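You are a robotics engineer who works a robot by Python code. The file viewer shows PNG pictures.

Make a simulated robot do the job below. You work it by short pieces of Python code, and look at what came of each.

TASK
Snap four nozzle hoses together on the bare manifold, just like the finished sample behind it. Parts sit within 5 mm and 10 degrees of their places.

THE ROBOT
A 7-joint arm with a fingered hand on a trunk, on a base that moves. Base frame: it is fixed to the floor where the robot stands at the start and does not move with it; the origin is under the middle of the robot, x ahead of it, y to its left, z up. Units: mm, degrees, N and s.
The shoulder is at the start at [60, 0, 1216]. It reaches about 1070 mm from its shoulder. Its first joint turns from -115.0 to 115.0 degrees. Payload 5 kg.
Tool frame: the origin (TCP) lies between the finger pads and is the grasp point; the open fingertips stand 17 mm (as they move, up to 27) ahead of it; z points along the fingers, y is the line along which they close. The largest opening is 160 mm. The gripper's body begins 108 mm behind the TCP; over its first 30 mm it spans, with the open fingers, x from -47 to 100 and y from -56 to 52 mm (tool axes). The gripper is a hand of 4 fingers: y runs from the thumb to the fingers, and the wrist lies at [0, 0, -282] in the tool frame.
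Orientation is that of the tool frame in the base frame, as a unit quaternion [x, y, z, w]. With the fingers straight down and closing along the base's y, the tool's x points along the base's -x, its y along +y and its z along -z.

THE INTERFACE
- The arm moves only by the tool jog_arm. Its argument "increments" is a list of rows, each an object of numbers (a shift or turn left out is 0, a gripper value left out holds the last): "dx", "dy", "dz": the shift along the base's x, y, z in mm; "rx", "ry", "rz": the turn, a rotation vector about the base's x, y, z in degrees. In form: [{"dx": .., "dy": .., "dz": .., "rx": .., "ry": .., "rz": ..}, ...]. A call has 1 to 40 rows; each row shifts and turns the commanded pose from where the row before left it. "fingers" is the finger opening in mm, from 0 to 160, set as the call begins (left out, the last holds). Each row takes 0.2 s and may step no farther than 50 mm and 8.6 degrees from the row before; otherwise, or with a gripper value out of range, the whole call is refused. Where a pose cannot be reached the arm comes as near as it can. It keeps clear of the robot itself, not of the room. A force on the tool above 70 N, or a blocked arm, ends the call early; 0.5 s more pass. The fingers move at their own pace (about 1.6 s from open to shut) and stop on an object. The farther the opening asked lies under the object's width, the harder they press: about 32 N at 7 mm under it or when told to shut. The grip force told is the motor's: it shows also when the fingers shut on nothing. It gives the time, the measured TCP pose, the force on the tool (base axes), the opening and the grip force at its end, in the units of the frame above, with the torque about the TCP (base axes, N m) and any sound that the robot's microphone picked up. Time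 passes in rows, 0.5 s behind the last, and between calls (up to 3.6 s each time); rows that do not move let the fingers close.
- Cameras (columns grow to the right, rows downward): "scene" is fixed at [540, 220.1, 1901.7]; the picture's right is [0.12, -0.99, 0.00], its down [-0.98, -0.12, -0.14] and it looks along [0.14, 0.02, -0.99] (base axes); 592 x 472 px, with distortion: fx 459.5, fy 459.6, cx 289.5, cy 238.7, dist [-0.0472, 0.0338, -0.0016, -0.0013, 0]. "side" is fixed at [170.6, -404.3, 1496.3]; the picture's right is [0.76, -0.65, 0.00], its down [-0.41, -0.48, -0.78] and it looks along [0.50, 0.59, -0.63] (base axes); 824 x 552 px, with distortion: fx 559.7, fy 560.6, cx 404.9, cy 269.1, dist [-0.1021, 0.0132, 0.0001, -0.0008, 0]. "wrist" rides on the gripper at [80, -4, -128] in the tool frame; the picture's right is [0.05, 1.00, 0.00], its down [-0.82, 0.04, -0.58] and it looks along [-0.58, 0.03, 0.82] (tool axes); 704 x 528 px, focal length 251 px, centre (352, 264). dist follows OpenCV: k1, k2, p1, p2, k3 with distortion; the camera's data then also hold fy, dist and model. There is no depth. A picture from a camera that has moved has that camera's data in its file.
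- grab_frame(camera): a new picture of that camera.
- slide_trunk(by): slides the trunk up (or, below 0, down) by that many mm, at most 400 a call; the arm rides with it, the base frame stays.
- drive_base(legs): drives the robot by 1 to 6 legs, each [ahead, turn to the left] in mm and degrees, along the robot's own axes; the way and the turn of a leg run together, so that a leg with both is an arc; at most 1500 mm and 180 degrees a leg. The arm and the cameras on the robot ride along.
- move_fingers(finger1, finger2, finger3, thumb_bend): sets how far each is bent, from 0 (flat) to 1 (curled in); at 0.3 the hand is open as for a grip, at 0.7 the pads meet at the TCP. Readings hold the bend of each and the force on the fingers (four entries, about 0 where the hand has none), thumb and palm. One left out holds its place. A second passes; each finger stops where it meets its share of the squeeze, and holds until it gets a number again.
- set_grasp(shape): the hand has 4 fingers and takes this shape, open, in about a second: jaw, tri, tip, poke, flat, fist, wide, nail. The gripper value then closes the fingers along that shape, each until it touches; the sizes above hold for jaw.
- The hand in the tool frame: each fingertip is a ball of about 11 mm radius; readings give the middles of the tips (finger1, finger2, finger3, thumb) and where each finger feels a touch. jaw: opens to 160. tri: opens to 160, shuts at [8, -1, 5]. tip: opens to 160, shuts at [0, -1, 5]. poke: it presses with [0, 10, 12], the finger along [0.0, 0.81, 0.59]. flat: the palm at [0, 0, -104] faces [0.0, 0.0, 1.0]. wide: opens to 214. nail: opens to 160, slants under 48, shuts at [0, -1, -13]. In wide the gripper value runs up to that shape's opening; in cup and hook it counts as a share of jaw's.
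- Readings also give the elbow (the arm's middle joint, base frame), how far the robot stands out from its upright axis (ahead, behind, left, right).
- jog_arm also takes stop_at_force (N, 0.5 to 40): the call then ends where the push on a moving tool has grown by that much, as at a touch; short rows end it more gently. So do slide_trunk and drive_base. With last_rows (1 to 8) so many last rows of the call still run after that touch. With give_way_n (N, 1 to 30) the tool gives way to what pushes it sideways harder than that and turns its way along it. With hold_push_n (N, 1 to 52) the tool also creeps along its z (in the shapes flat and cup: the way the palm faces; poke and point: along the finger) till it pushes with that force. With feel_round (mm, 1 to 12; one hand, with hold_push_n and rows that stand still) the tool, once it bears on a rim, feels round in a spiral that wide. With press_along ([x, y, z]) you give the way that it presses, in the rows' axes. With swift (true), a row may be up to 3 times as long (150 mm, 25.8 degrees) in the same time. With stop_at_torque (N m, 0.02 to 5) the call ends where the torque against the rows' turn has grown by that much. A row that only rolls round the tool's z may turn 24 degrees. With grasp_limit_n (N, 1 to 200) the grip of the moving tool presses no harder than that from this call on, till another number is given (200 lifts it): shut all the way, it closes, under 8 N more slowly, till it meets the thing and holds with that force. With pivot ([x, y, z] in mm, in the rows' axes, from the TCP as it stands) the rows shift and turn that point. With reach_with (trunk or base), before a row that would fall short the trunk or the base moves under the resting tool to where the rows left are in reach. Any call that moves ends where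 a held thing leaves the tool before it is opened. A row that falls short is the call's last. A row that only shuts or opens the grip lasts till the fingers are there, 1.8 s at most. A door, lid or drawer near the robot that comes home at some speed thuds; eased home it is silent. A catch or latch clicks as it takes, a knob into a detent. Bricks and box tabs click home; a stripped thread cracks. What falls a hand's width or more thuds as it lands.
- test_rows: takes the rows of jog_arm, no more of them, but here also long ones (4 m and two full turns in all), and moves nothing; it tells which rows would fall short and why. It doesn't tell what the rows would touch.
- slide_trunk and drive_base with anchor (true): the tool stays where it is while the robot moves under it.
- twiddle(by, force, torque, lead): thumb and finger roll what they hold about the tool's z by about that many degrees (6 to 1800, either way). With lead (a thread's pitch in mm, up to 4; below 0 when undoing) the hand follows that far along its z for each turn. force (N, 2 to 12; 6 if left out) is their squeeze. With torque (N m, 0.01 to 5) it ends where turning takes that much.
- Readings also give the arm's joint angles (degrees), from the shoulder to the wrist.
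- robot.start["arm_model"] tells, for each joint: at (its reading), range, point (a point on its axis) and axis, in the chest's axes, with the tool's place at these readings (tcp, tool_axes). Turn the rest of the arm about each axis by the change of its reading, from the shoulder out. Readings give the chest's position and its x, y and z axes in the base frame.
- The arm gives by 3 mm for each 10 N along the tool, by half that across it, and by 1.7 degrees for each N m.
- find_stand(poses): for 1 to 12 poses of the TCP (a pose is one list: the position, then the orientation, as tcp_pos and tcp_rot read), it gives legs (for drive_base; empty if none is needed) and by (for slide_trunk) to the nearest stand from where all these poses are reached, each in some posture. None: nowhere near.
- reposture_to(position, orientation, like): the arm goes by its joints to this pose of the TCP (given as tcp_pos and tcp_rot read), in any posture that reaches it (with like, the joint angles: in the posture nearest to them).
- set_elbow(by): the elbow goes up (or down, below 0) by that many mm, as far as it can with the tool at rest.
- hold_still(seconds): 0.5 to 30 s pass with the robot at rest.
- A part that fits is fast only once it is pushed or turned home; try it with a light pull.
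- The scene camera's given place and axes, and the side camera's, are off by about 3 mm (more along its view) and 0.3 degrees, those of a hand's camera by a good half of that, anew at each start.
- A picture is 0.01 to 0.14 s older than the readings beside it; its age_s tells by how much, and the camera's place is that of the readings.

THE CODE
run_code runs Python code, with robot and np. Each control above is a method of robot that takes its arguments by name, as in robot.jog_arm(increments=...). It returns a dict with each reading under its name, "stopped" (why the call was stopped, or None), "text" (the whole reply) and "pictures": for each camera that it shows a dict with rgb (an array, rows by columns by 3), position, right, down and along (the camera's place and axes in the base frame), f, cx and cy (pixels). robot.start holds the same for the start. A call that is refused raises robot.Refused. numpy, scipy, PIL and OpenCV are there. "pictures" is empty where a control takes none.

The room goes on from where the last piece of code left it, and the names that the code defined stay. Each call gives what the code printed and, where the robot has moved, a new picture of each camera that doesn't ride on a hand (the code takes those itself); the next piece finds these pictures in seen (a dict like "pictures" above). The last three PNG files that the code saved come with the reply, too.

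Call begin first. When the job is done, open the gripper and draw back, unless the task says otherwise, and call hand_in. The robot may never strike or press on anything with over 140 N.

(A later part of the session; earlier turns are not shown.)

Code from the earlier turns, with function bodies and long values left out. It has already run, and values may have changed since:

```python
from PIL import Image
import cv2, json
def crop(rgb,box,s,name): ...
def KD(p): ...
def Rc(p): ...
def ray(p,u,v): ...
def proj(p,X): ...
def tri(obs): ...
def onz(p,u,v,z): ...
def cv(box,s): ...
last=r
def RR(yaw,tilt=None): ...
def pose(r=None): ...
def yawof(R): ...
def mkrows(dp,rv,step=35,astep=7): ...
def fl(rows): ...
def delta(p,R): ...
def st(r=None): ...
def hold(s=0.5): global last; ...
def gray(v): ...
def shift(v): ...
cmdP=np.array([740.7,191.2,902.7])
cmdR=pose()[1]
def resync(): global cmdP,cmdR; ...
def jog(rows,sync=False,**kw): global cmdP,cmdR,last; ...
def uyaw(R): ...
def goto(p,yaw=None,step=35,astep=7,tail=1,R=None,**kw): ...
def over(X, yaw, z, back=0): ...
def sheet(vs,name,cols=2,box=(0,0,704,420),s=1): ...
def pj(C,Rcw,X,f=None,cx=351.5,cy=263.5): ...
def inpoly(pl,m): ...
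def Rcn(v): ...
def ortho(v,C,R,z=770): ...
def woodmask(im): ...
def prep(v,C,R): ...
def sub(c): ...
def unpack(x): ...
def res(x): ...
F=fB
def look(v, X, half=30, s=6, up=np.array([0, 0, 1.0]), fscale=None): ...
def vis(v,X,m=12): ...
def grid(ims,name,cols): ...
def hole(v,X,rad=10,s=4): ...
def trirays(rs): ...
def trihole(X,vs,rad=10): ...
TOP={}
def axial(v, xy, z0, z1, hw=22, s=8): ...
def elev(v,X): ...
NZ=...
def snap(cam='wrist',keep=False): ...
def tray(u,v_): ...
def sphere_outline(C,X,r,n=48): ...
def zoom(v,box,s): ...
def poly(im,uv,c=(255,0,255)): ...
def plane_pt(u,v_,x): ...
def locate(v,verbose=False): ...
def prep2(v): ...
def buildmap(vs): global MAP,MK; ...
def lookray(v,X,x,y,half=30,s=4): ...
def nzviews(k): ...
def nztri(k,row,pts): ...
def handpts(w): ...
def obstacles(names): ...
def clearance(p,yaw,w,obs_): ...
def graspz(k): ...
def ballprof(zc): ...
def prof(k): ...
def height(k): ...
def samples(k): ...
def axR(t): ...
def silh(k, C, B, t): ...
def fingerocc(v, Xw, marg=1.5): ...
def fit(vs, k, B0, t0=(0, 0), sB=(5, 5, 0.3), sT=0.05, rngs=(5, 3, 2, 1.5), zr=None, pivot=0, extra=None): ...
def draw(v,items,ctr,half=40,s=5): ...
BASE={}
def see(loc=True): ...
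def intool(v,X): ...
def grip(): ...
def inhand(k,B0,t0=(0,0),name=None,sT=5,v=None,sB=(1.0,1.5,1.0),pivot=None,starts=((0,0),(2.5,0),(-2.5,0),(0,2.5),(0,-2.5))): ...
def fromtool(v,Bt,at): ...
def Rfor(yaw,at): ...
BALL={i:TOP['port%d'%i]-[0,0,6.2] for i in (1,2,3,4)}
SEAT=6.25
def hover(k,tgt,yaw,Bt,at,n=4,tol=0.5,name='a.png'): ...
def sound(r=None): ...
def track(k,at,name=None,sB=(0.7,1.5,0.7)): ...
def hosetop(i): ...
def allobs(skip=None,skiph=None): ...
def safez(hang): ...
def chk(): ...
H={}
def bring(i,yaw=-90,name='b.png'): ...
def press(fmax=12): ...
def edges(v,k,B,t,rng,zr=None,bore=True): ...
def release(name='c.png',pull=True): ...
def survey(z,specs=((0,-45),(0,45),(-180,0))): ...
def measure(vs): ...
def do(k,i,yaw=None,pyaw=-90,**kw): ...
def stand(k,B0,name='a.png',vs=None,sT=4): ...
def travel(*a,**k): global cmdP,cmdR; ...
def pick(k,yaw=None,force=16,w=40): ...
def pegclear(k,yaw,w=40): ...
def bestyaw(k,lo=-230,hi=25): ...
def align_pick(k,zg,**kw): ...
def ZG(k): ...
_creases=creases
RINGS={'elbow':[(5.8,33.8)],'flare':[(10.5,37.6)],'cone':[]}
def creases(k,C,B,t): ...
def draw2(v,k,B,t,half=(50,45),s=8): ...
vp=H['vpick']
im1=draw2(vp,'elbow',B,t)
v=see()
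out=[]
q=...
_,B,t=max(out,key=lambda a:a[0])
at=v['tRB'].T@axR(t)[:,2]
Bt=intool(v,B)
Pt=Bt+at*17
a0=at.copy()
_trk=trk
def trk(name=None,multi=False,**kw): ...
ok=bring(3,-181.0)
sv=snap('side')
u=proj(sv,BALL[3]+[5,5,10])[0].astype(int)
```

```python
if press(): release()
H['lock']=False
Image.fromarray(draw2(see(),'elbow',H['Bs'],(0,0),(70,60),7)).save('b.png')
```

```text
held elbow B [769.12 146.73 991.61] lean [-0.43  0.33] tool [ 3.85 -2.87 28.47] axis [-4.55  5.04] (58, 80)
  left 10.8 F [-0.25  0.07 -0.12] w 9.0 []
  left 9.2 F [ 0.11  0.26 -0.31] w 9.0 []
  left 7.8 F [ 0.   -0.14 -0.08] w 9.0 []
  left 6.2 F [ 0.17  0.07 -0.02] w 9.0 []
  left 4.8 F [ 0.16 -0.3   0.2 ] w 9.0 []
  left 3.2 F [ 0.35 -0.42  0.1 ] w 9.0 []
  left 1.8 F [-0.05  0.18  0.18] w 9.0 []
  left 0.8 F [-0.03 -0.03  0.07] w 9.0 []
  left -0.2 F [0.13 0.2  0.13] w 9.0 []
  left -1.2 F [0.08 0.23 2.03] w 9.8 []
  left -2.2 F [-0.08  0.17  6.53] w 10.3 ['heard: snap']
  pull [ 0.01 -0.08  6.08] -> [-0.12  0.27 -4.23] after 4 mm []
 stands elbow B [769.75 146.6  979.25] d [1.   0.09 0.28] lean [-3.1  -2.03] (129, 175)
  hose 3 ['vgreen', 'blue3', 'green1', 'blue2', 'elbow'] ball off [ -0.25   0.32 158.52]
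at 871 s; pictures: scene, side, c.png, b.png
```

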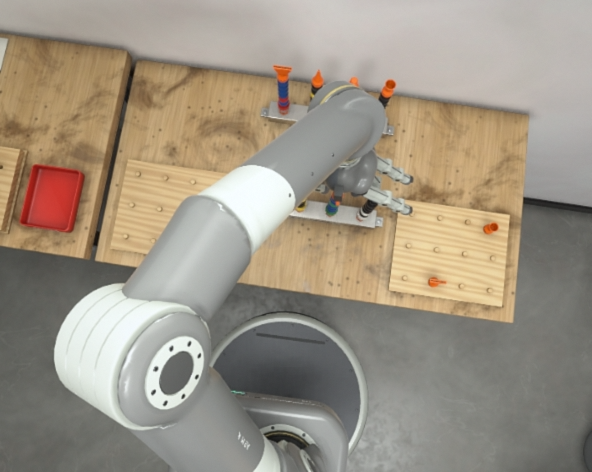

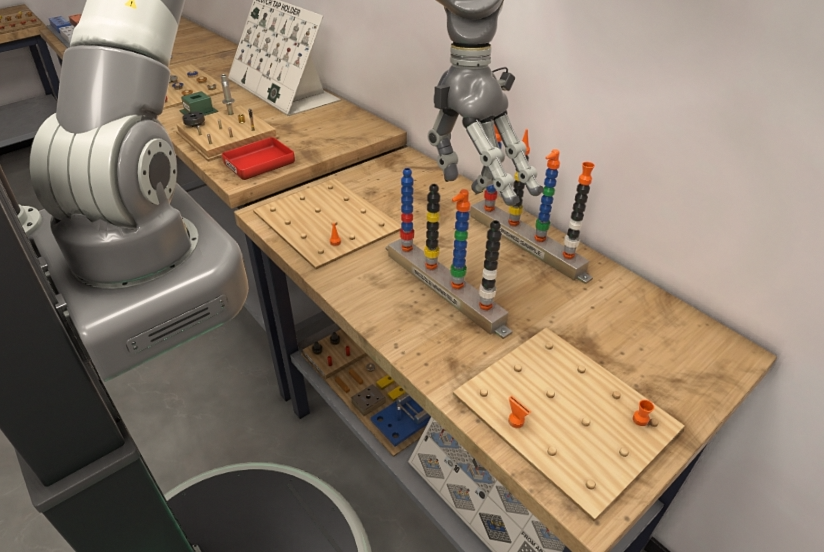

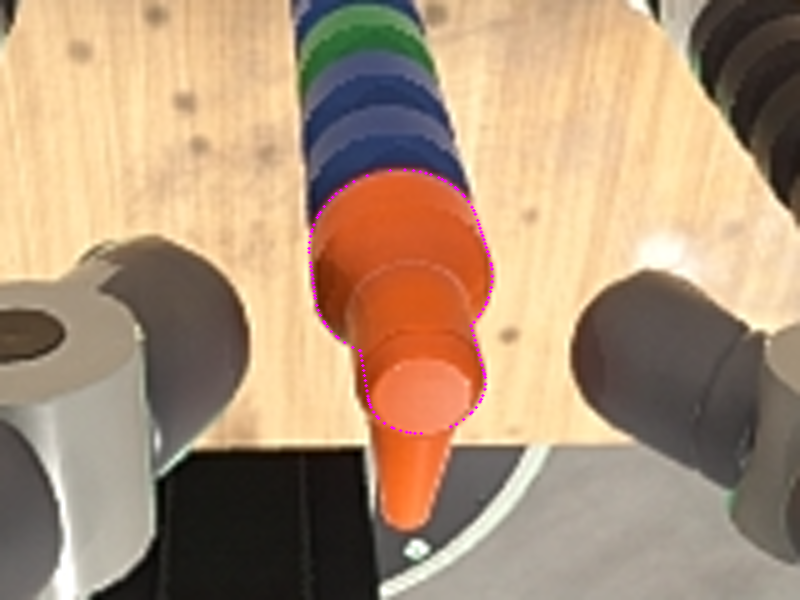

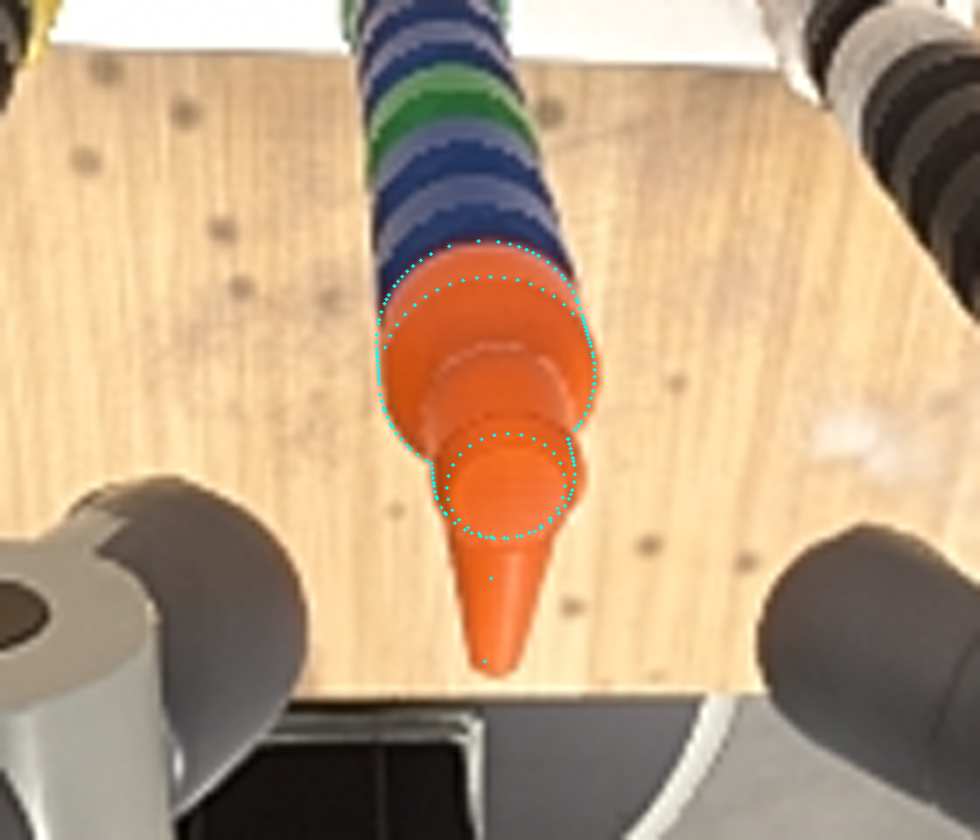

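```python
_cre2=creases
FLATDIR=88.6
def creases(k,C,B,t):
    X,N=_cre2(k,C,B,t)
    if k=='flat':
        a=np.radians(FLATDIR);l=np.array([np.cos(a),np.sin(a),0]);n=np.array([-l[1],l[0],0]);z=np.array([0,0,42.6])
        P_=[s*l+q*3.6*n+z for s in np.linspace(-18,18,13) for q in(1,-1)]+[q*19.6*l+s*n+z for s in(-2.5,-1.5,1.5,2.5) for q in(1,-1)]
        N_=[q*n for s in range(13) for q in(1,-1)]+[q*l for s in range(4) for q in(1,-1)]
        X=np.vstack([X,P_]);N=np.vstack([N,N_])
    return X,N
_edges=edges
def edges(v,k,B,t,rng,zr=None,bore=True):
    X,u,n,w=_edges(v,k,B,t,rng,None if k=='flat' else zr,bore)
    if k=='flat':
        m=(X[:,2]<=12)|(X[:,2]>40);return X[m],u[m],n[m],w[m]
    return X,u,n,w
k='flat';y=-91.4
print(clearance(BASE[k]+[0,0,35],y,40,allobs(k)),pegclear(k,y),clearance(BALL[1]+[0,0,35-SEAT],y,40,allobs(None,1)))
travel(BASE[k]+[0,0,35+35],y,fingers=40)
v=see();B,t,q=fit(v,k,BASE[k],sB=(3,3,.3));print(B-BASE[k],q)
Image.fromarray(draw2(v,k,B,t,(60,55),7)).save('a.png')
```

```text
(np.float64(73.96173320744114), 'flare') 43.125626728858016 (np.float64(56.613086139676255), 'hose2')
[-0.21 -0.47  0.17] (114, 138)
at 878 s; pictures: scene, side, a.png
```

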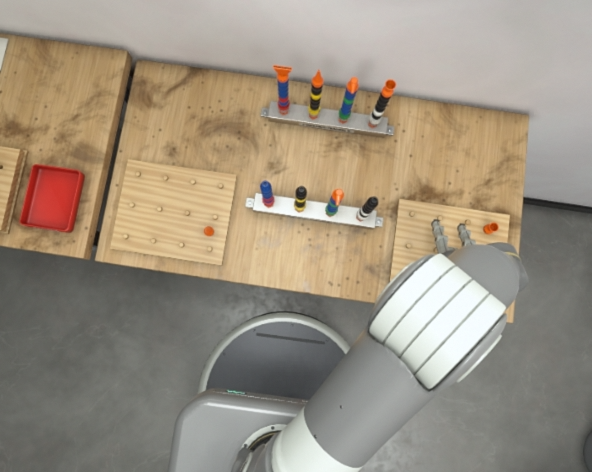

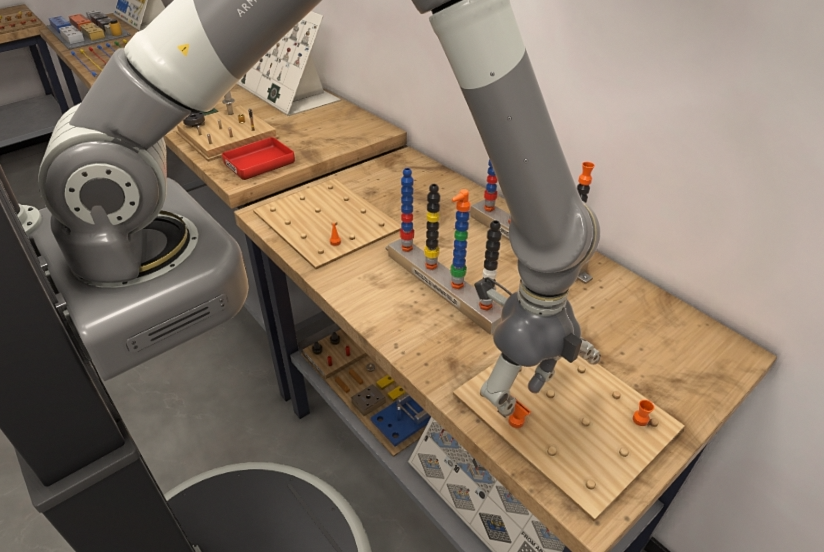

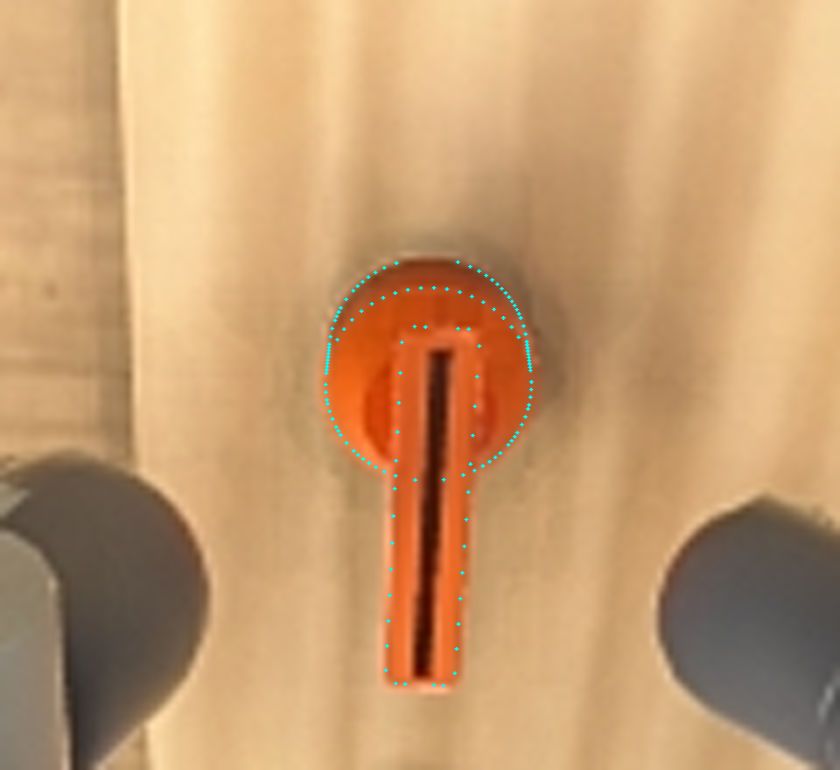

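```python
v,B,t=pick('flat',-91.4);print(H['q'])
Image.fromarray(draw2(v,'flat',B,t,(60,55),7)).save('a.png')
```

```text
PICK flat yaw -91.4 clear (np.float64(73.96173320744114), 'flare')
 align flat err [ 0.02 -0.77  0.4 ] (116, 135) nloc 2 dB [-0.17  0.15  0.19]
 align flat err [ 0.27  0.08 -0.59] (123, 137) nloc 0 dB [-0.78 -0.71  0.1 ]
 w 3.5 g 15.7 ff [0.0, 15.5, 0.0, 0.0, 14.8, 0.0] tips [0.0, 10.2, 5.8] [0.1, -14.8, 3.3] touch [None, [0.5, 2.8, 6.4], None, [0.3, -5.6, 3.8]] F [0.22, -0.08, -0.06]
 held flat B [ 628.6  -123.6   784.98] lean [6.87 0.18] tool [-0.01 -3.09 35.2 ] axis [0.21 6.78] (66, 70)
 w 3.5 g 16.0 ff [0.0, 15.2, 0.0, 0.1, 15.2, 0.1] tips [0.0, 10.2, 5.8] [0.1, -14.8, 3.3] touch [None, [0.4, 2.4, 5.9], None, [-0.8, -5.9, 4.5]] F [-0.06, 0.05, 0.35]
 held flat B [ 627.82 -124.31  822.28] lean [7.69 0.37] tool [-0.31 -3.72 35.42] axis [0.39 7.7 ] (57, 68)
0.8382352941176471
at 893 s; pictures: scene, side, a.png
```

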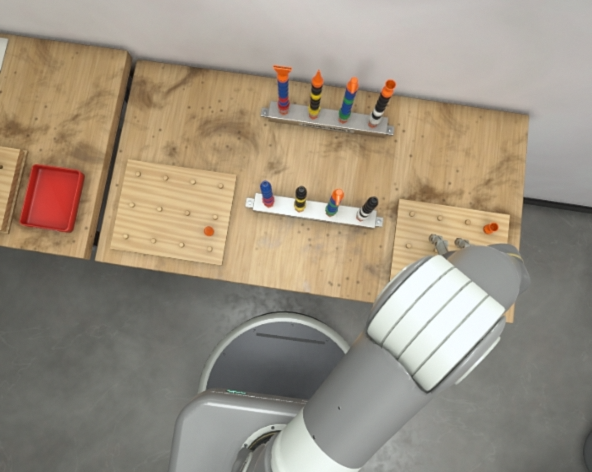

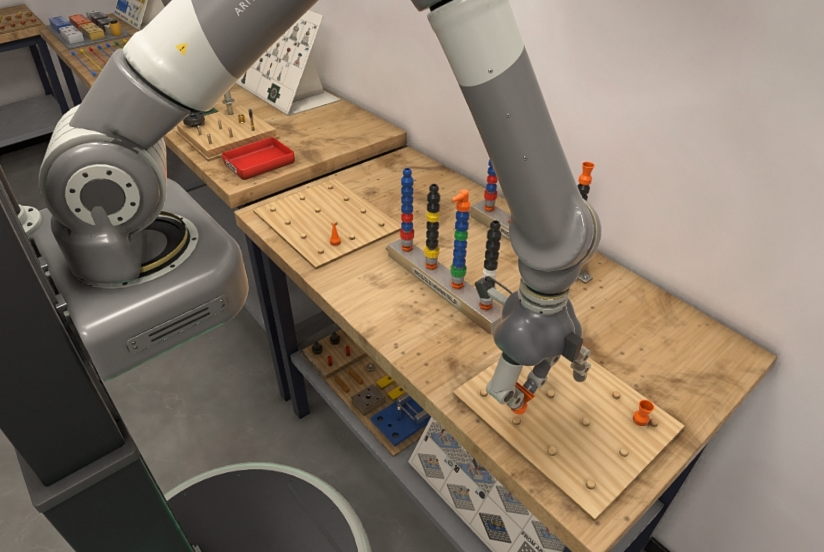

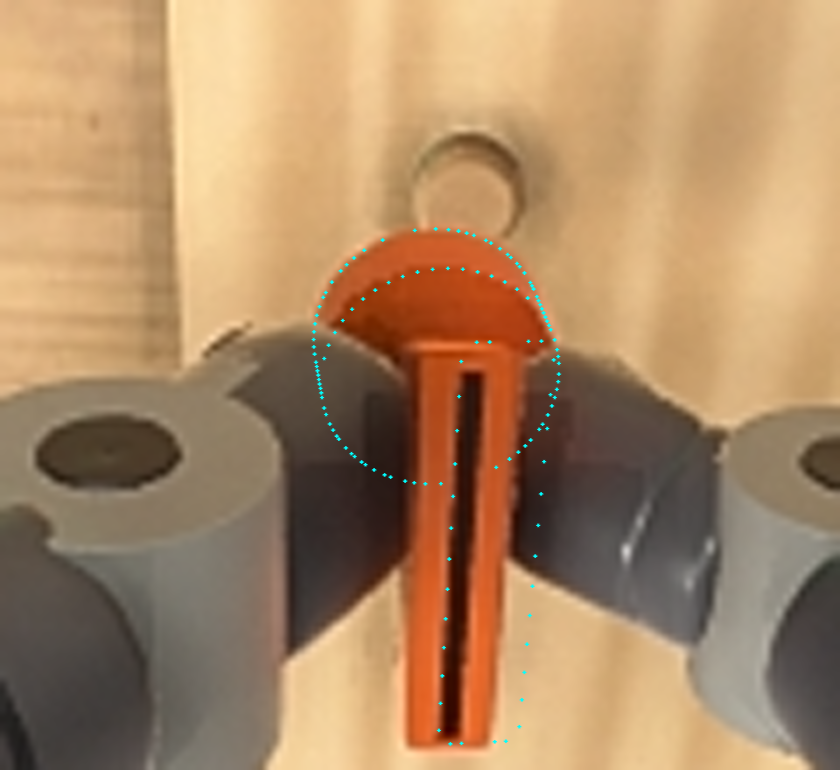

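```python
_focc=fingerocc
def fingerocc(v,Xw,marg=1.5):
    o=_focc(v,Xw,marg)
    if 'tips' in v and H.get('k') in NZ:
        zt=(Xw-v['tpB'])@v['tRB'][:,2];o=o&(zt>-4)
    return o
at=np.array([np.radians(.3),np.radians(3.5),-1]);at/=np.linalg.norm(at);H['at']=at;Pt=H['Bt']+at*17;H['lock']=True
v,B,t=trk();v,B,t=trk()
Image.fromarray(draw2(v,'flat',B,t,(60,55),7)).save('a.png')
```

```text
held flat B [ 628.08 -124.17  822.5 ] lean [3.9 0.4] tool [-0.14 -3.46 35.19] axis [0.32 3.93] (69, 83)
 held flat B [ 628.09 -124.17  822.49] lean [3.94 0.38] tool [-0.15 -3.48 35.21] axis [0.31 3.96] (67, 83)
at 893 s; pictures: a.png
```

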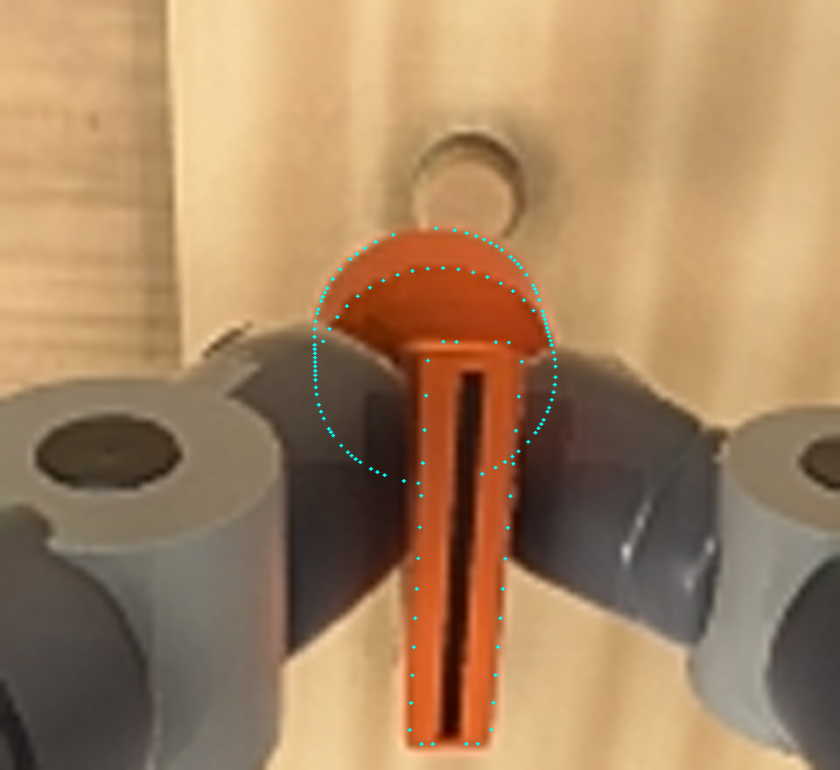

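```python
a0=H['at'].copy();ok=bring(1,-91.4);dv=np.degrees(np.linalg.norm(H['at']-a0));print(ok,H['q'],dv);grip()
Image.fromarray(draw2(H['v'],'flat',H['B'],H['t'],(60,55),7)).save('b.png')
if ok and H['q']>0.6 and dv<1.6:
    if press(): release();H['lock']=False
```

```text
BRING flat to 1 clear (np.float64(56.613086139676255), 'hose2')
 held flat B [ 770.01  295.25 1001.18] lean [ 1.1  -0.95] tool [ 0.02 -3.93 35.29] axis [-0.11  5.05] (60, 84)
  hover err [ 2.25  1.24 -4.96] nloc 81
 held flat B [773.29 297.   996.25] lean [-0.1   0.35] tool [-0.17 -3.77 35.33] axis [0.22 4.85] (64, 85)
  hover err [-1.03 -0.52 -0.03] nloc 74
 held flat B [772.34 296.19 996.11] lean [0.01 0.22] tool [-0.12 -3.87 35.35] axis [0.12 4.98] (62, 85)
  hover err [-0.08  0.29  0.11] nloc 73
True 0.7294117647058823 1.04178495498998
 w 3.6 g 16.5 ff [0.1, 14.5, 0.0, 0.0, 14.6, 0.1] tips [0.0, 10.2, 5.8] [0.1, -14.8, 3.3] touch [None, [-0.4, 3.7, 5.9], None, [0.0, -4.1, 4.0]] F [-0.45, 0.47, 0.06]
 held flat B [772.34 297.04 990.94] lean [0.19 0.05] tool [ 0.03 -3.97 35.45] axis [-0.1   5.12] (58, 82)
  left 10.7 F [-0.23  0.18 -0.27] w 3.6 []
  left 9.2 F [ 0.18  0.11 -0.41] w 3.6 []
  left 7.7 F [ 0.33 -0.12  0.1 ] w 3.6 []
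  left 6.2 F [ 0.08 -0.18 -0.49] w 3.6 []
  left 4.7 F [-0.24 -0.1  -0.23] w 3.7 []
  left 3.2 F [ 0.13 -0.41 -0.39] w 3.7 []
  left 1.7 F [-0.46 -0.04  0.24] w 3.5 []
  left 0.7 F [0.13 0.01 0.01] w 3.5 []
  left -0.3 F [-0.06 -0.13 -0.16] w 3.5 []
  left -1.3 F [ 0.11 -0.24  0.34] w 3.5 []
  left -2.3 F [ 0.01 -0.05  2.74] w 3.5 []
  left -3.3 F [-0.03 -0.37  6.3 ] w 3.9 ['heard: snap']
  pull [ 0.08 -0.63  6.33] -> [-0.12 -0.25 -5.63] after 5 mm []
 stands flat B [772.16 296.47 979.23] d [-0.1  -0.02  0.26] lean [0.5  0.26] (109, 138)
  hose 1 ['vred', 'blue1', 'red1', 'blue4', 'flat'] ball off [ -0.13   0.07 158.52]
at 923 s; pictures: scene, side, b.png, c.png
```

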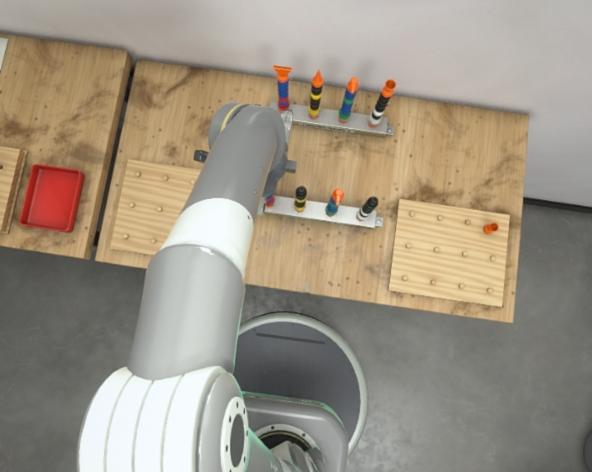

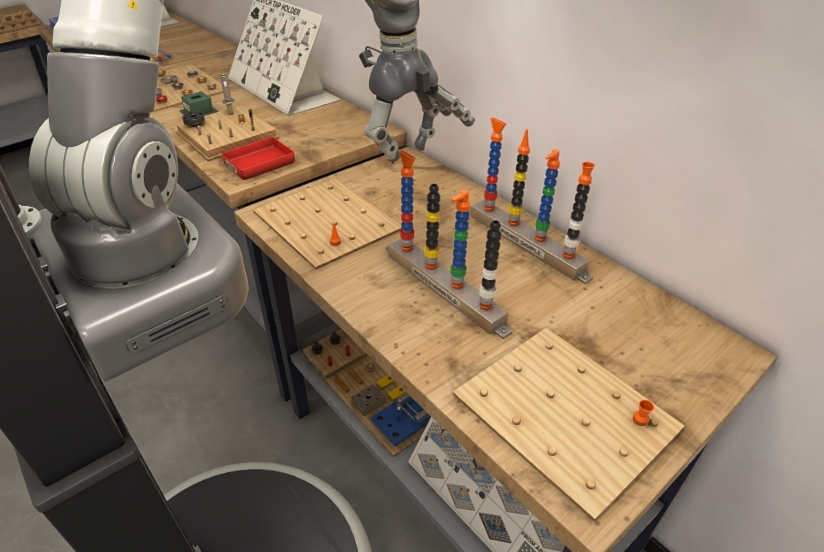

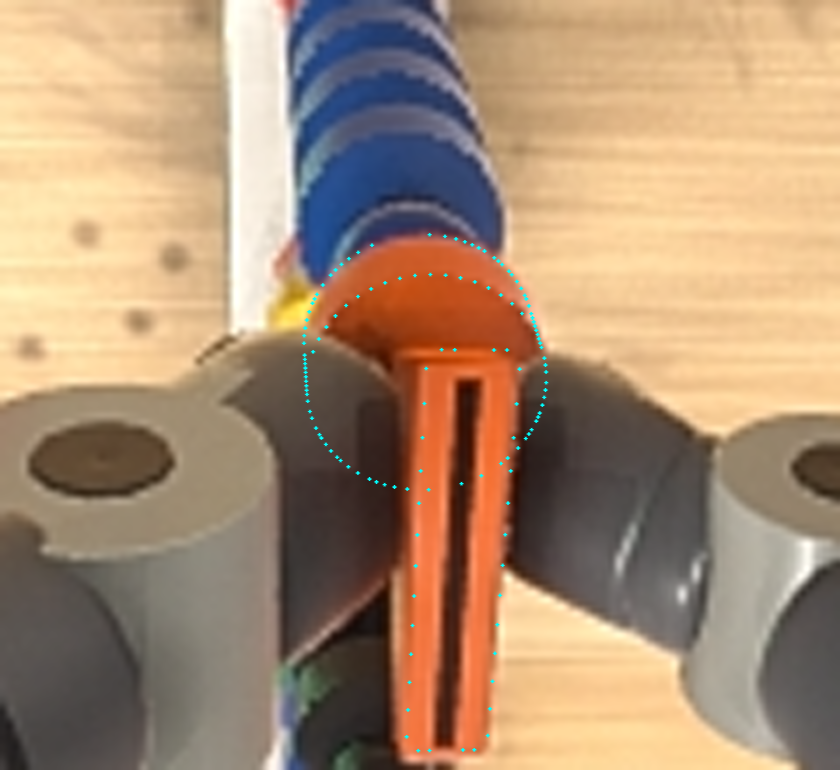

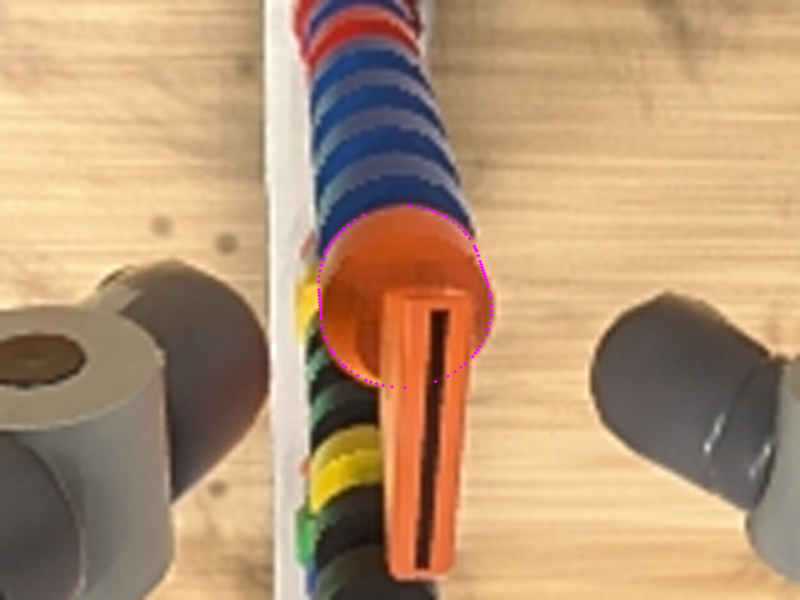

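```python
k='cone'
for y in range(-180,30,15): print(y,round(clearance(BASE[k]+[0,0,ZG(k)],y,40,allobs(k))[0]),round(pegclear(k,y)),end=' | ')
print(bestyaw(k,-130,10))
RINGS['cone']=[(1.9,51.3)]
v,B,t=pick('cone',bestyaw(k,-130,10)[0]);print(H['q'])
Image.fromarray(draw2(v,'cone',B,t,(60,55),7)).save('a.png')
```

```text
-180 30 32 | -165 9 28 | -150 21 22 | -135 8 14 | -120 25 6 | -105 54 2 | -90 78 5 | -75 93 5 | -60 103 11 | -45 107 19 | -30 107 27 | -15 92 33 | 0 79 32 | 15 69 28 | (-55, (np.float64(106.4), np.float64(13.3)))
PICK cone yaw -55 clear (np.float64(106.40867727286223), 'hose1')
 align cone err [-2.52 -0.34 -0.56] (94, 182) nloc 19 dB [-2.45 -1.37 -0.  ]
 align cone err [ 1.07 -0.02 -0.35] (89, 185) nloc 18 dB [-0.64 -1.96  0.  ]
 align cone err [0.4  1.36 1.12] (101, 191) nloc 4 dB [-1.3  -0.5  -0.01]
 align cone err [-0.16 -1.53  0.14] (100, 191) nloc 5 dB [-1.17 -1.77 -0.  ]
 align cone err [ 4.62  1.47 -0.56] (100, 191) nloc 9 dB [ 2.26 -0.15  0.02]
 align cone err [-2.16  0.23 -0.23] (113, 190) nloc 7 dB [-0.23 -0.56 -0.  ]
Traceback (most recent call last):
  File "code62", line 6, in <module>
    v,B,t=pick('cone',bestyaw(k,-130,10)[0]);print(H['q'])
          ~~~~^^^^^^^^^^^^^^^^^^^^^^^^^^^^^^
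  File "code42", line 5, in pick
    out=_pick(k,yaw,force,w)
  File "code30", line 32, in pick
    v,B,e=align_pick(k,zg,tol=0.6,show=False);assert np.linalg.norm(e)<1.8
                                                     ^^^^^^^^^^^^^^^^^^^^^
AssertionError
at 934 s; pictures: scene, side
```

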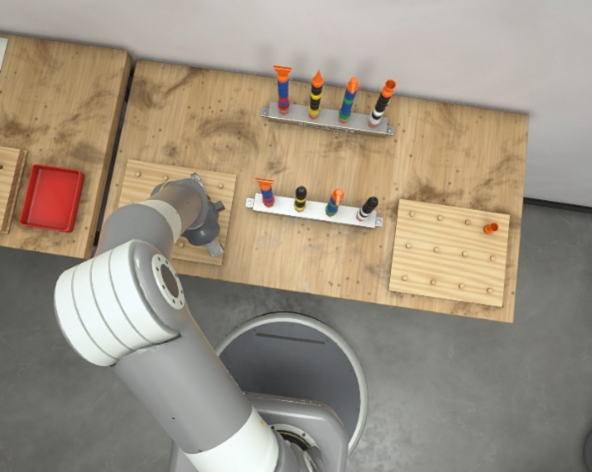

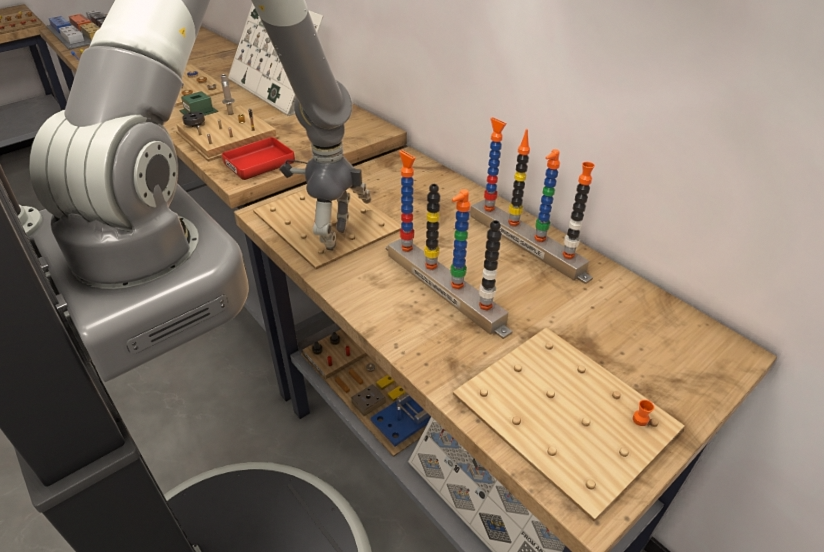

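```python
v=see();k='cone'
B,t,q=fit(v,k,BASE[k],sB=(3,3,.3));print(B-BASE[k],q,intool(v,B))
RINGS['cone']=[]
B2,t,q=fit(v,k,BASE[k],sB=(3,3,.3),rngs=(2.5,2,1.5));print(B2-BASE[k],q,intool(v,B2))
grid([draw2(v,k,B,(0,0),(50,55),7),draw2(v,k,B2,(0,0),(50,55),7)],'a.png',2)
```

```text
[-0.15 -0.69  0.  ] (114, 190) [ 1.44 -1.84 29.73]
[-0.22 -0.64  0.  ] (92, 163) [ 1.53 -1.86 29.73]
at 934 s; pictures: a.png
```

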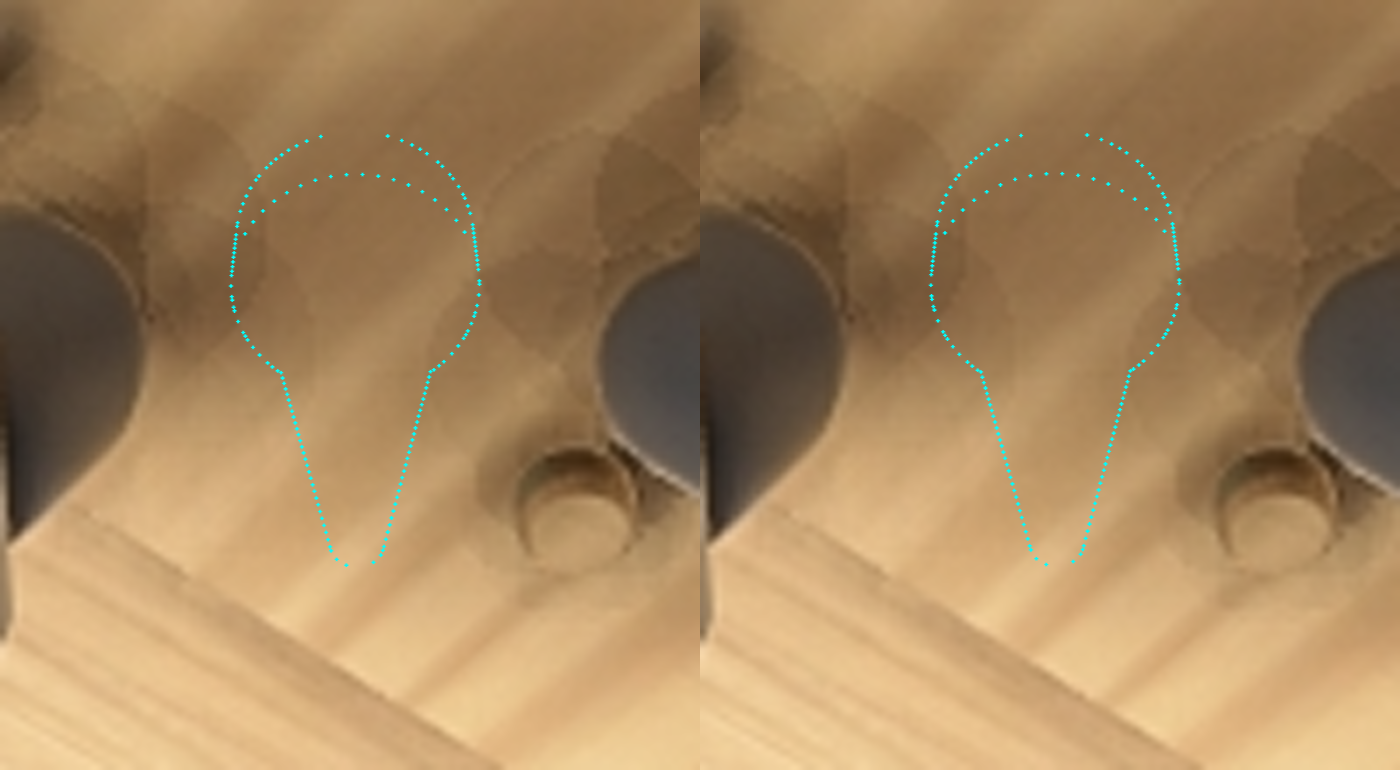

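```python
print(last['text'])
v=see();Image.fromarray(cv2.resize(v['rgb'],None,fx=2,fy=2,interpolation=cv2.INTER_CUBIC)).save('a.png')
sv=snap('side');crop(sv['rgb'],(230,100,470,320),5,'b.png')
sc_=snap('scene');crop(sc_['rgb'],(90,120,290,300),6,'c.png')
```

```text
clock: 933.5
tcp_pos: [690.7, 434.8, 813.0]
tcp_rot: [0.461, 0.887, -0.001, 0.003]
ft_force: [-0.3, 0.7, 0.2]
mean force: [0.25, -0.19, -0.1]
ft_torque: [0.01, 0.01, 0.04]
width: 39.2
grasp_force: 0.1
shape: tip
bend: [0.01, 0.6, 0.02, 0.6]
finger forces: [0.1, 0.0, 0.0, 0.0, 0.0, 0.0]
fingertips: [[30.1, 124.9, -15.3], [0.4, 30.5, 6.8], [-29.5, 124.0, -14.5], [0.5, -32.9, 3.6]]
joint angles: [-36.8, 47.5, -8.6, 112.5, 10.6, 24.4, -26.1]
elbow: [522.6, 379.6, 1447.4]
joints allow a turn about the tool's z of: [260.0, -200.0]
trunk travel left (down, up): [-825.0, 165.0]
robot x, y, heading: [207.5, 202.2, -0.4]
stands out: [621.0, 302.0, 351.0, 345.0]
chest position: [206.3, 198.5, 1214.4]
chest axes: [[1.0, -0.0038, 0.0], [0.0038, 1.0, -0.0002], [0.0, 0.0002, 1.0]]
at 934 s; pictures: a.png, b.png, c.png
```

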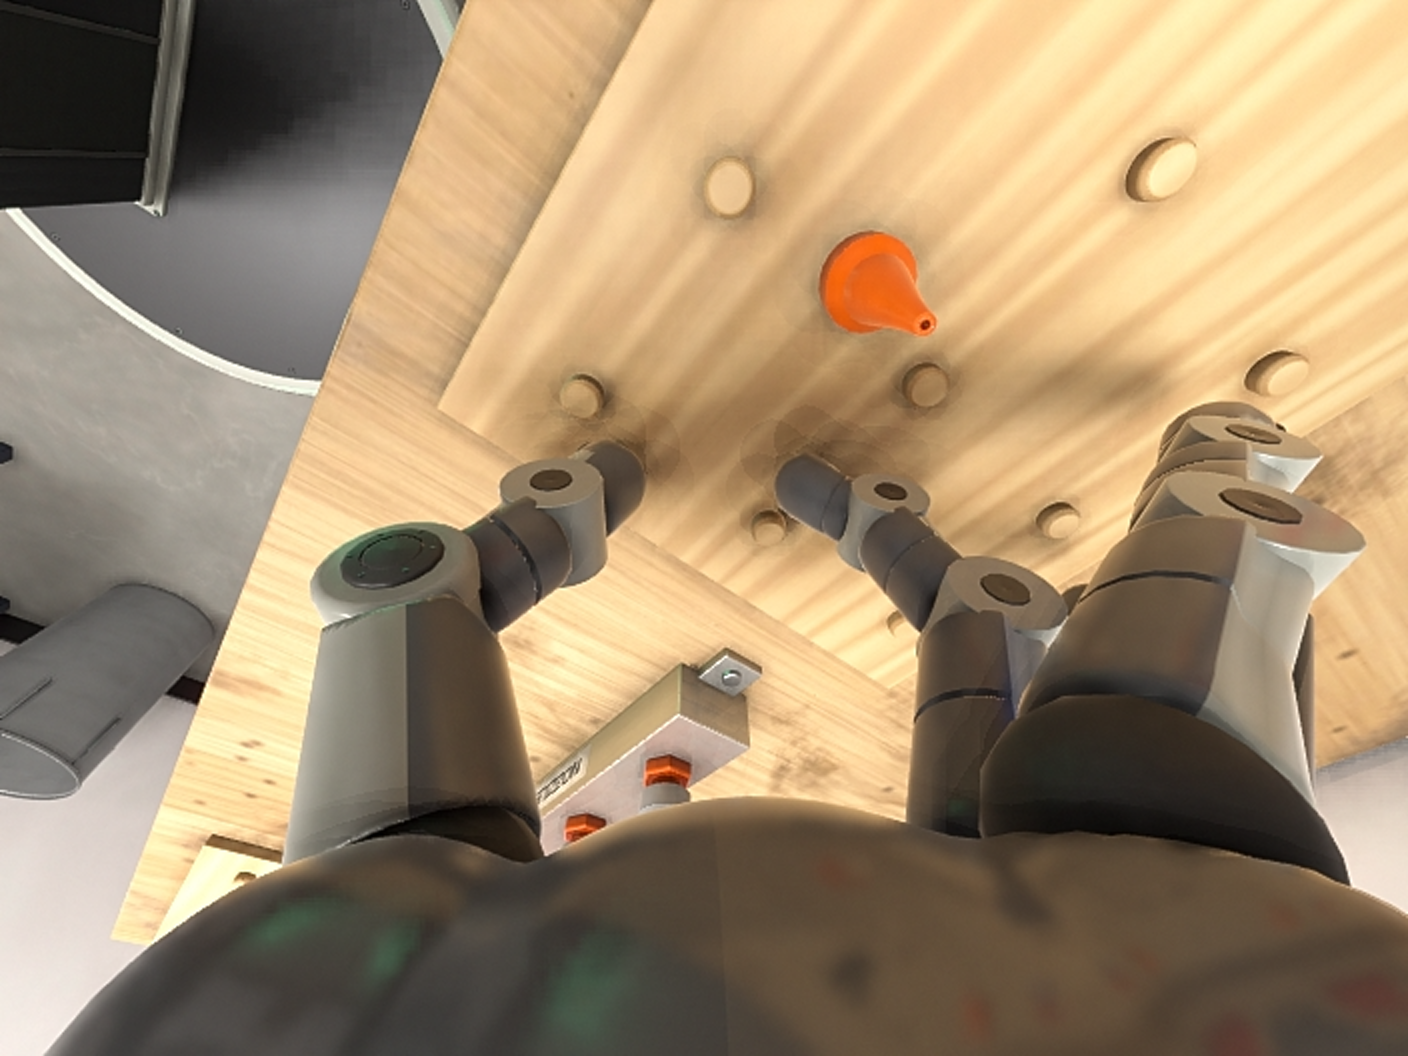

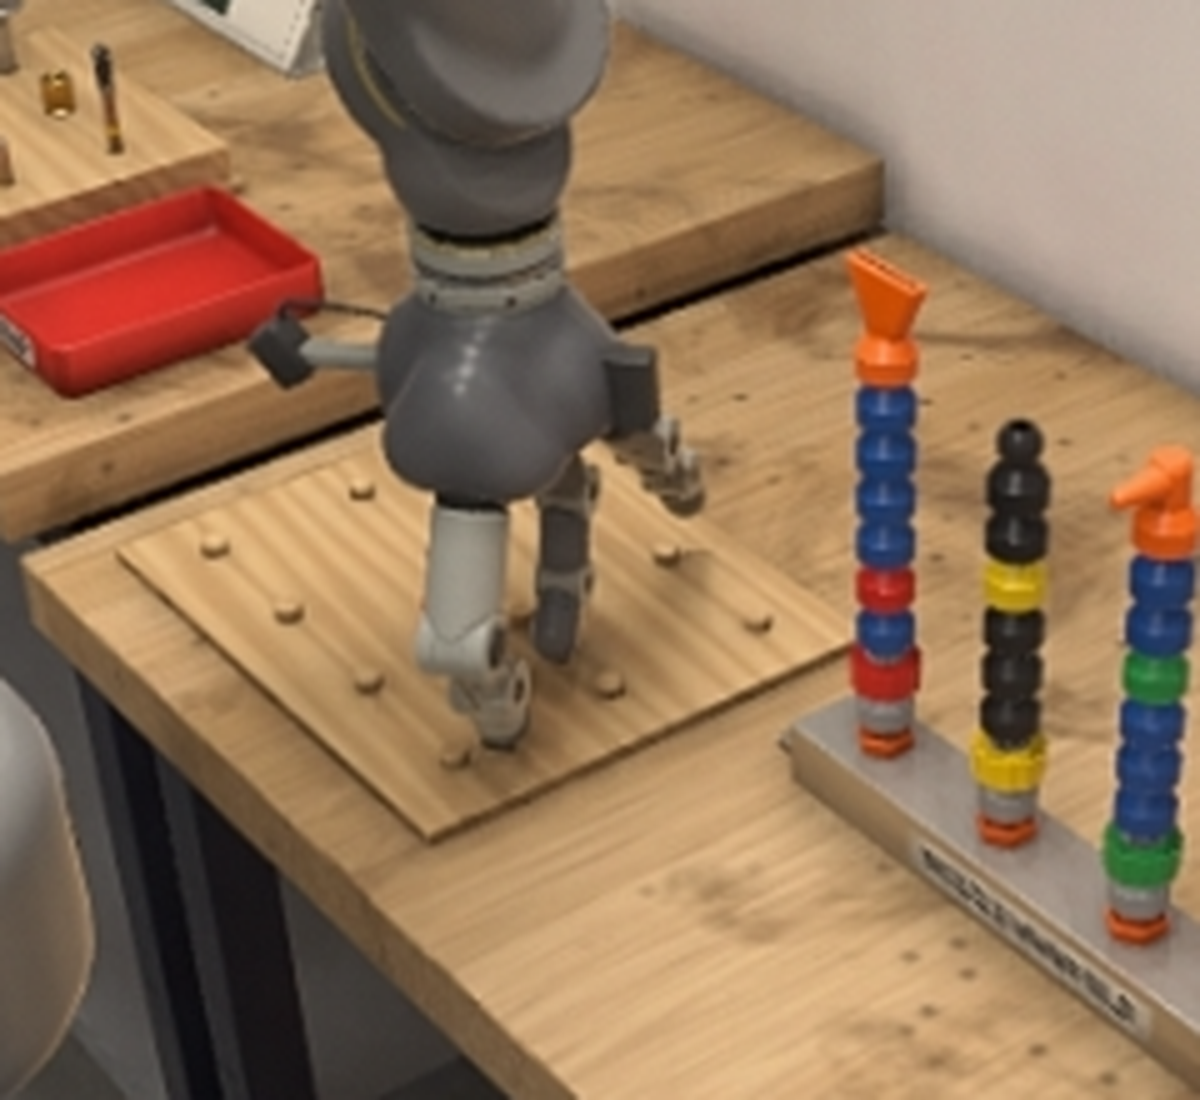

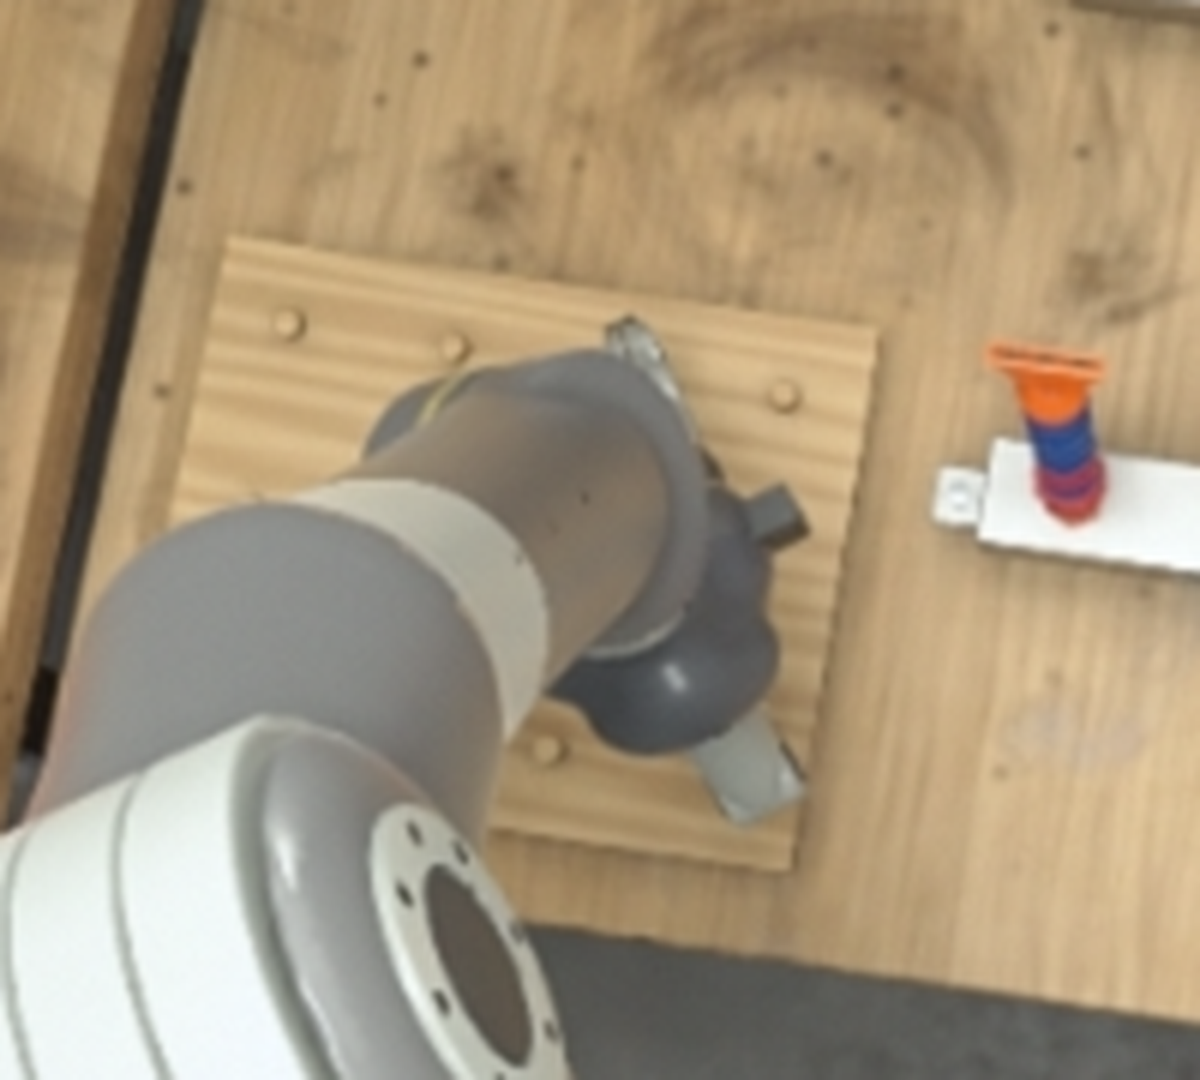

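```python
def rayw(v,u,w_): return v['C'],v['R'].T@np.array([(u-351.5)/F,(w_-263.5)/F,1])
o,d=rayw(v,925/2-.5,324/2-.5);tip=o+d*(783.7+51.3-o[2])/d[2];print('tip',tip)
B0=np.r_[tip[:2],783.7];v1=v
goto(cmdP+[0,0,80],R=cmdR,step=12,tail=2);chk()
goto([B0[0],B0[1],885],-90,step=15,tail=2);chk()
v2=see();B,t,q=fit([v1,v2],'cone',B0,sB=(3,3,1),sT=3,rngs=(3,2,1.5));print(B,t,q,'moved',B-BASE['cone'])
grid([draw2(v1,'cone',B,t,(50,50),7),draw2(v2,'cone',B,t,(50,50),7)],'a.png',2)
BASE['cone']=np.r_[B[:2],783.7];TOP['cone'][:2]=B[:2]
k='cone'
for y in range(-180,30,15): print(y,round(clearance(BASE[k]+[0,0,ZG(k)],y,40,allobs(k))[0]),round(pegclear(k,y)),end=' | ')
print(bestyaw(k,-190,10))
```

```text
tip [690.06 503.51 835.  ]
[689.82 503.43 784.5 ] [ 0.32 -0.03] (240, 293) moved [ 1.17 68.76  0.8 ]
-180 73 33 | -165 72 28 | -150 71 23 | -135 74 15 | -120 94 7 | -105 123 2 | -90 147 5 | -75 159 4 | -60 168 11 | -45 168 19 | -30 156 27 | -15 142 33 | 0 132 33 | 15 127 28 | (-55, (np.float64(168.3), np.float64(13.7)))
at 937 s; pictures: scene, side, a.png
```

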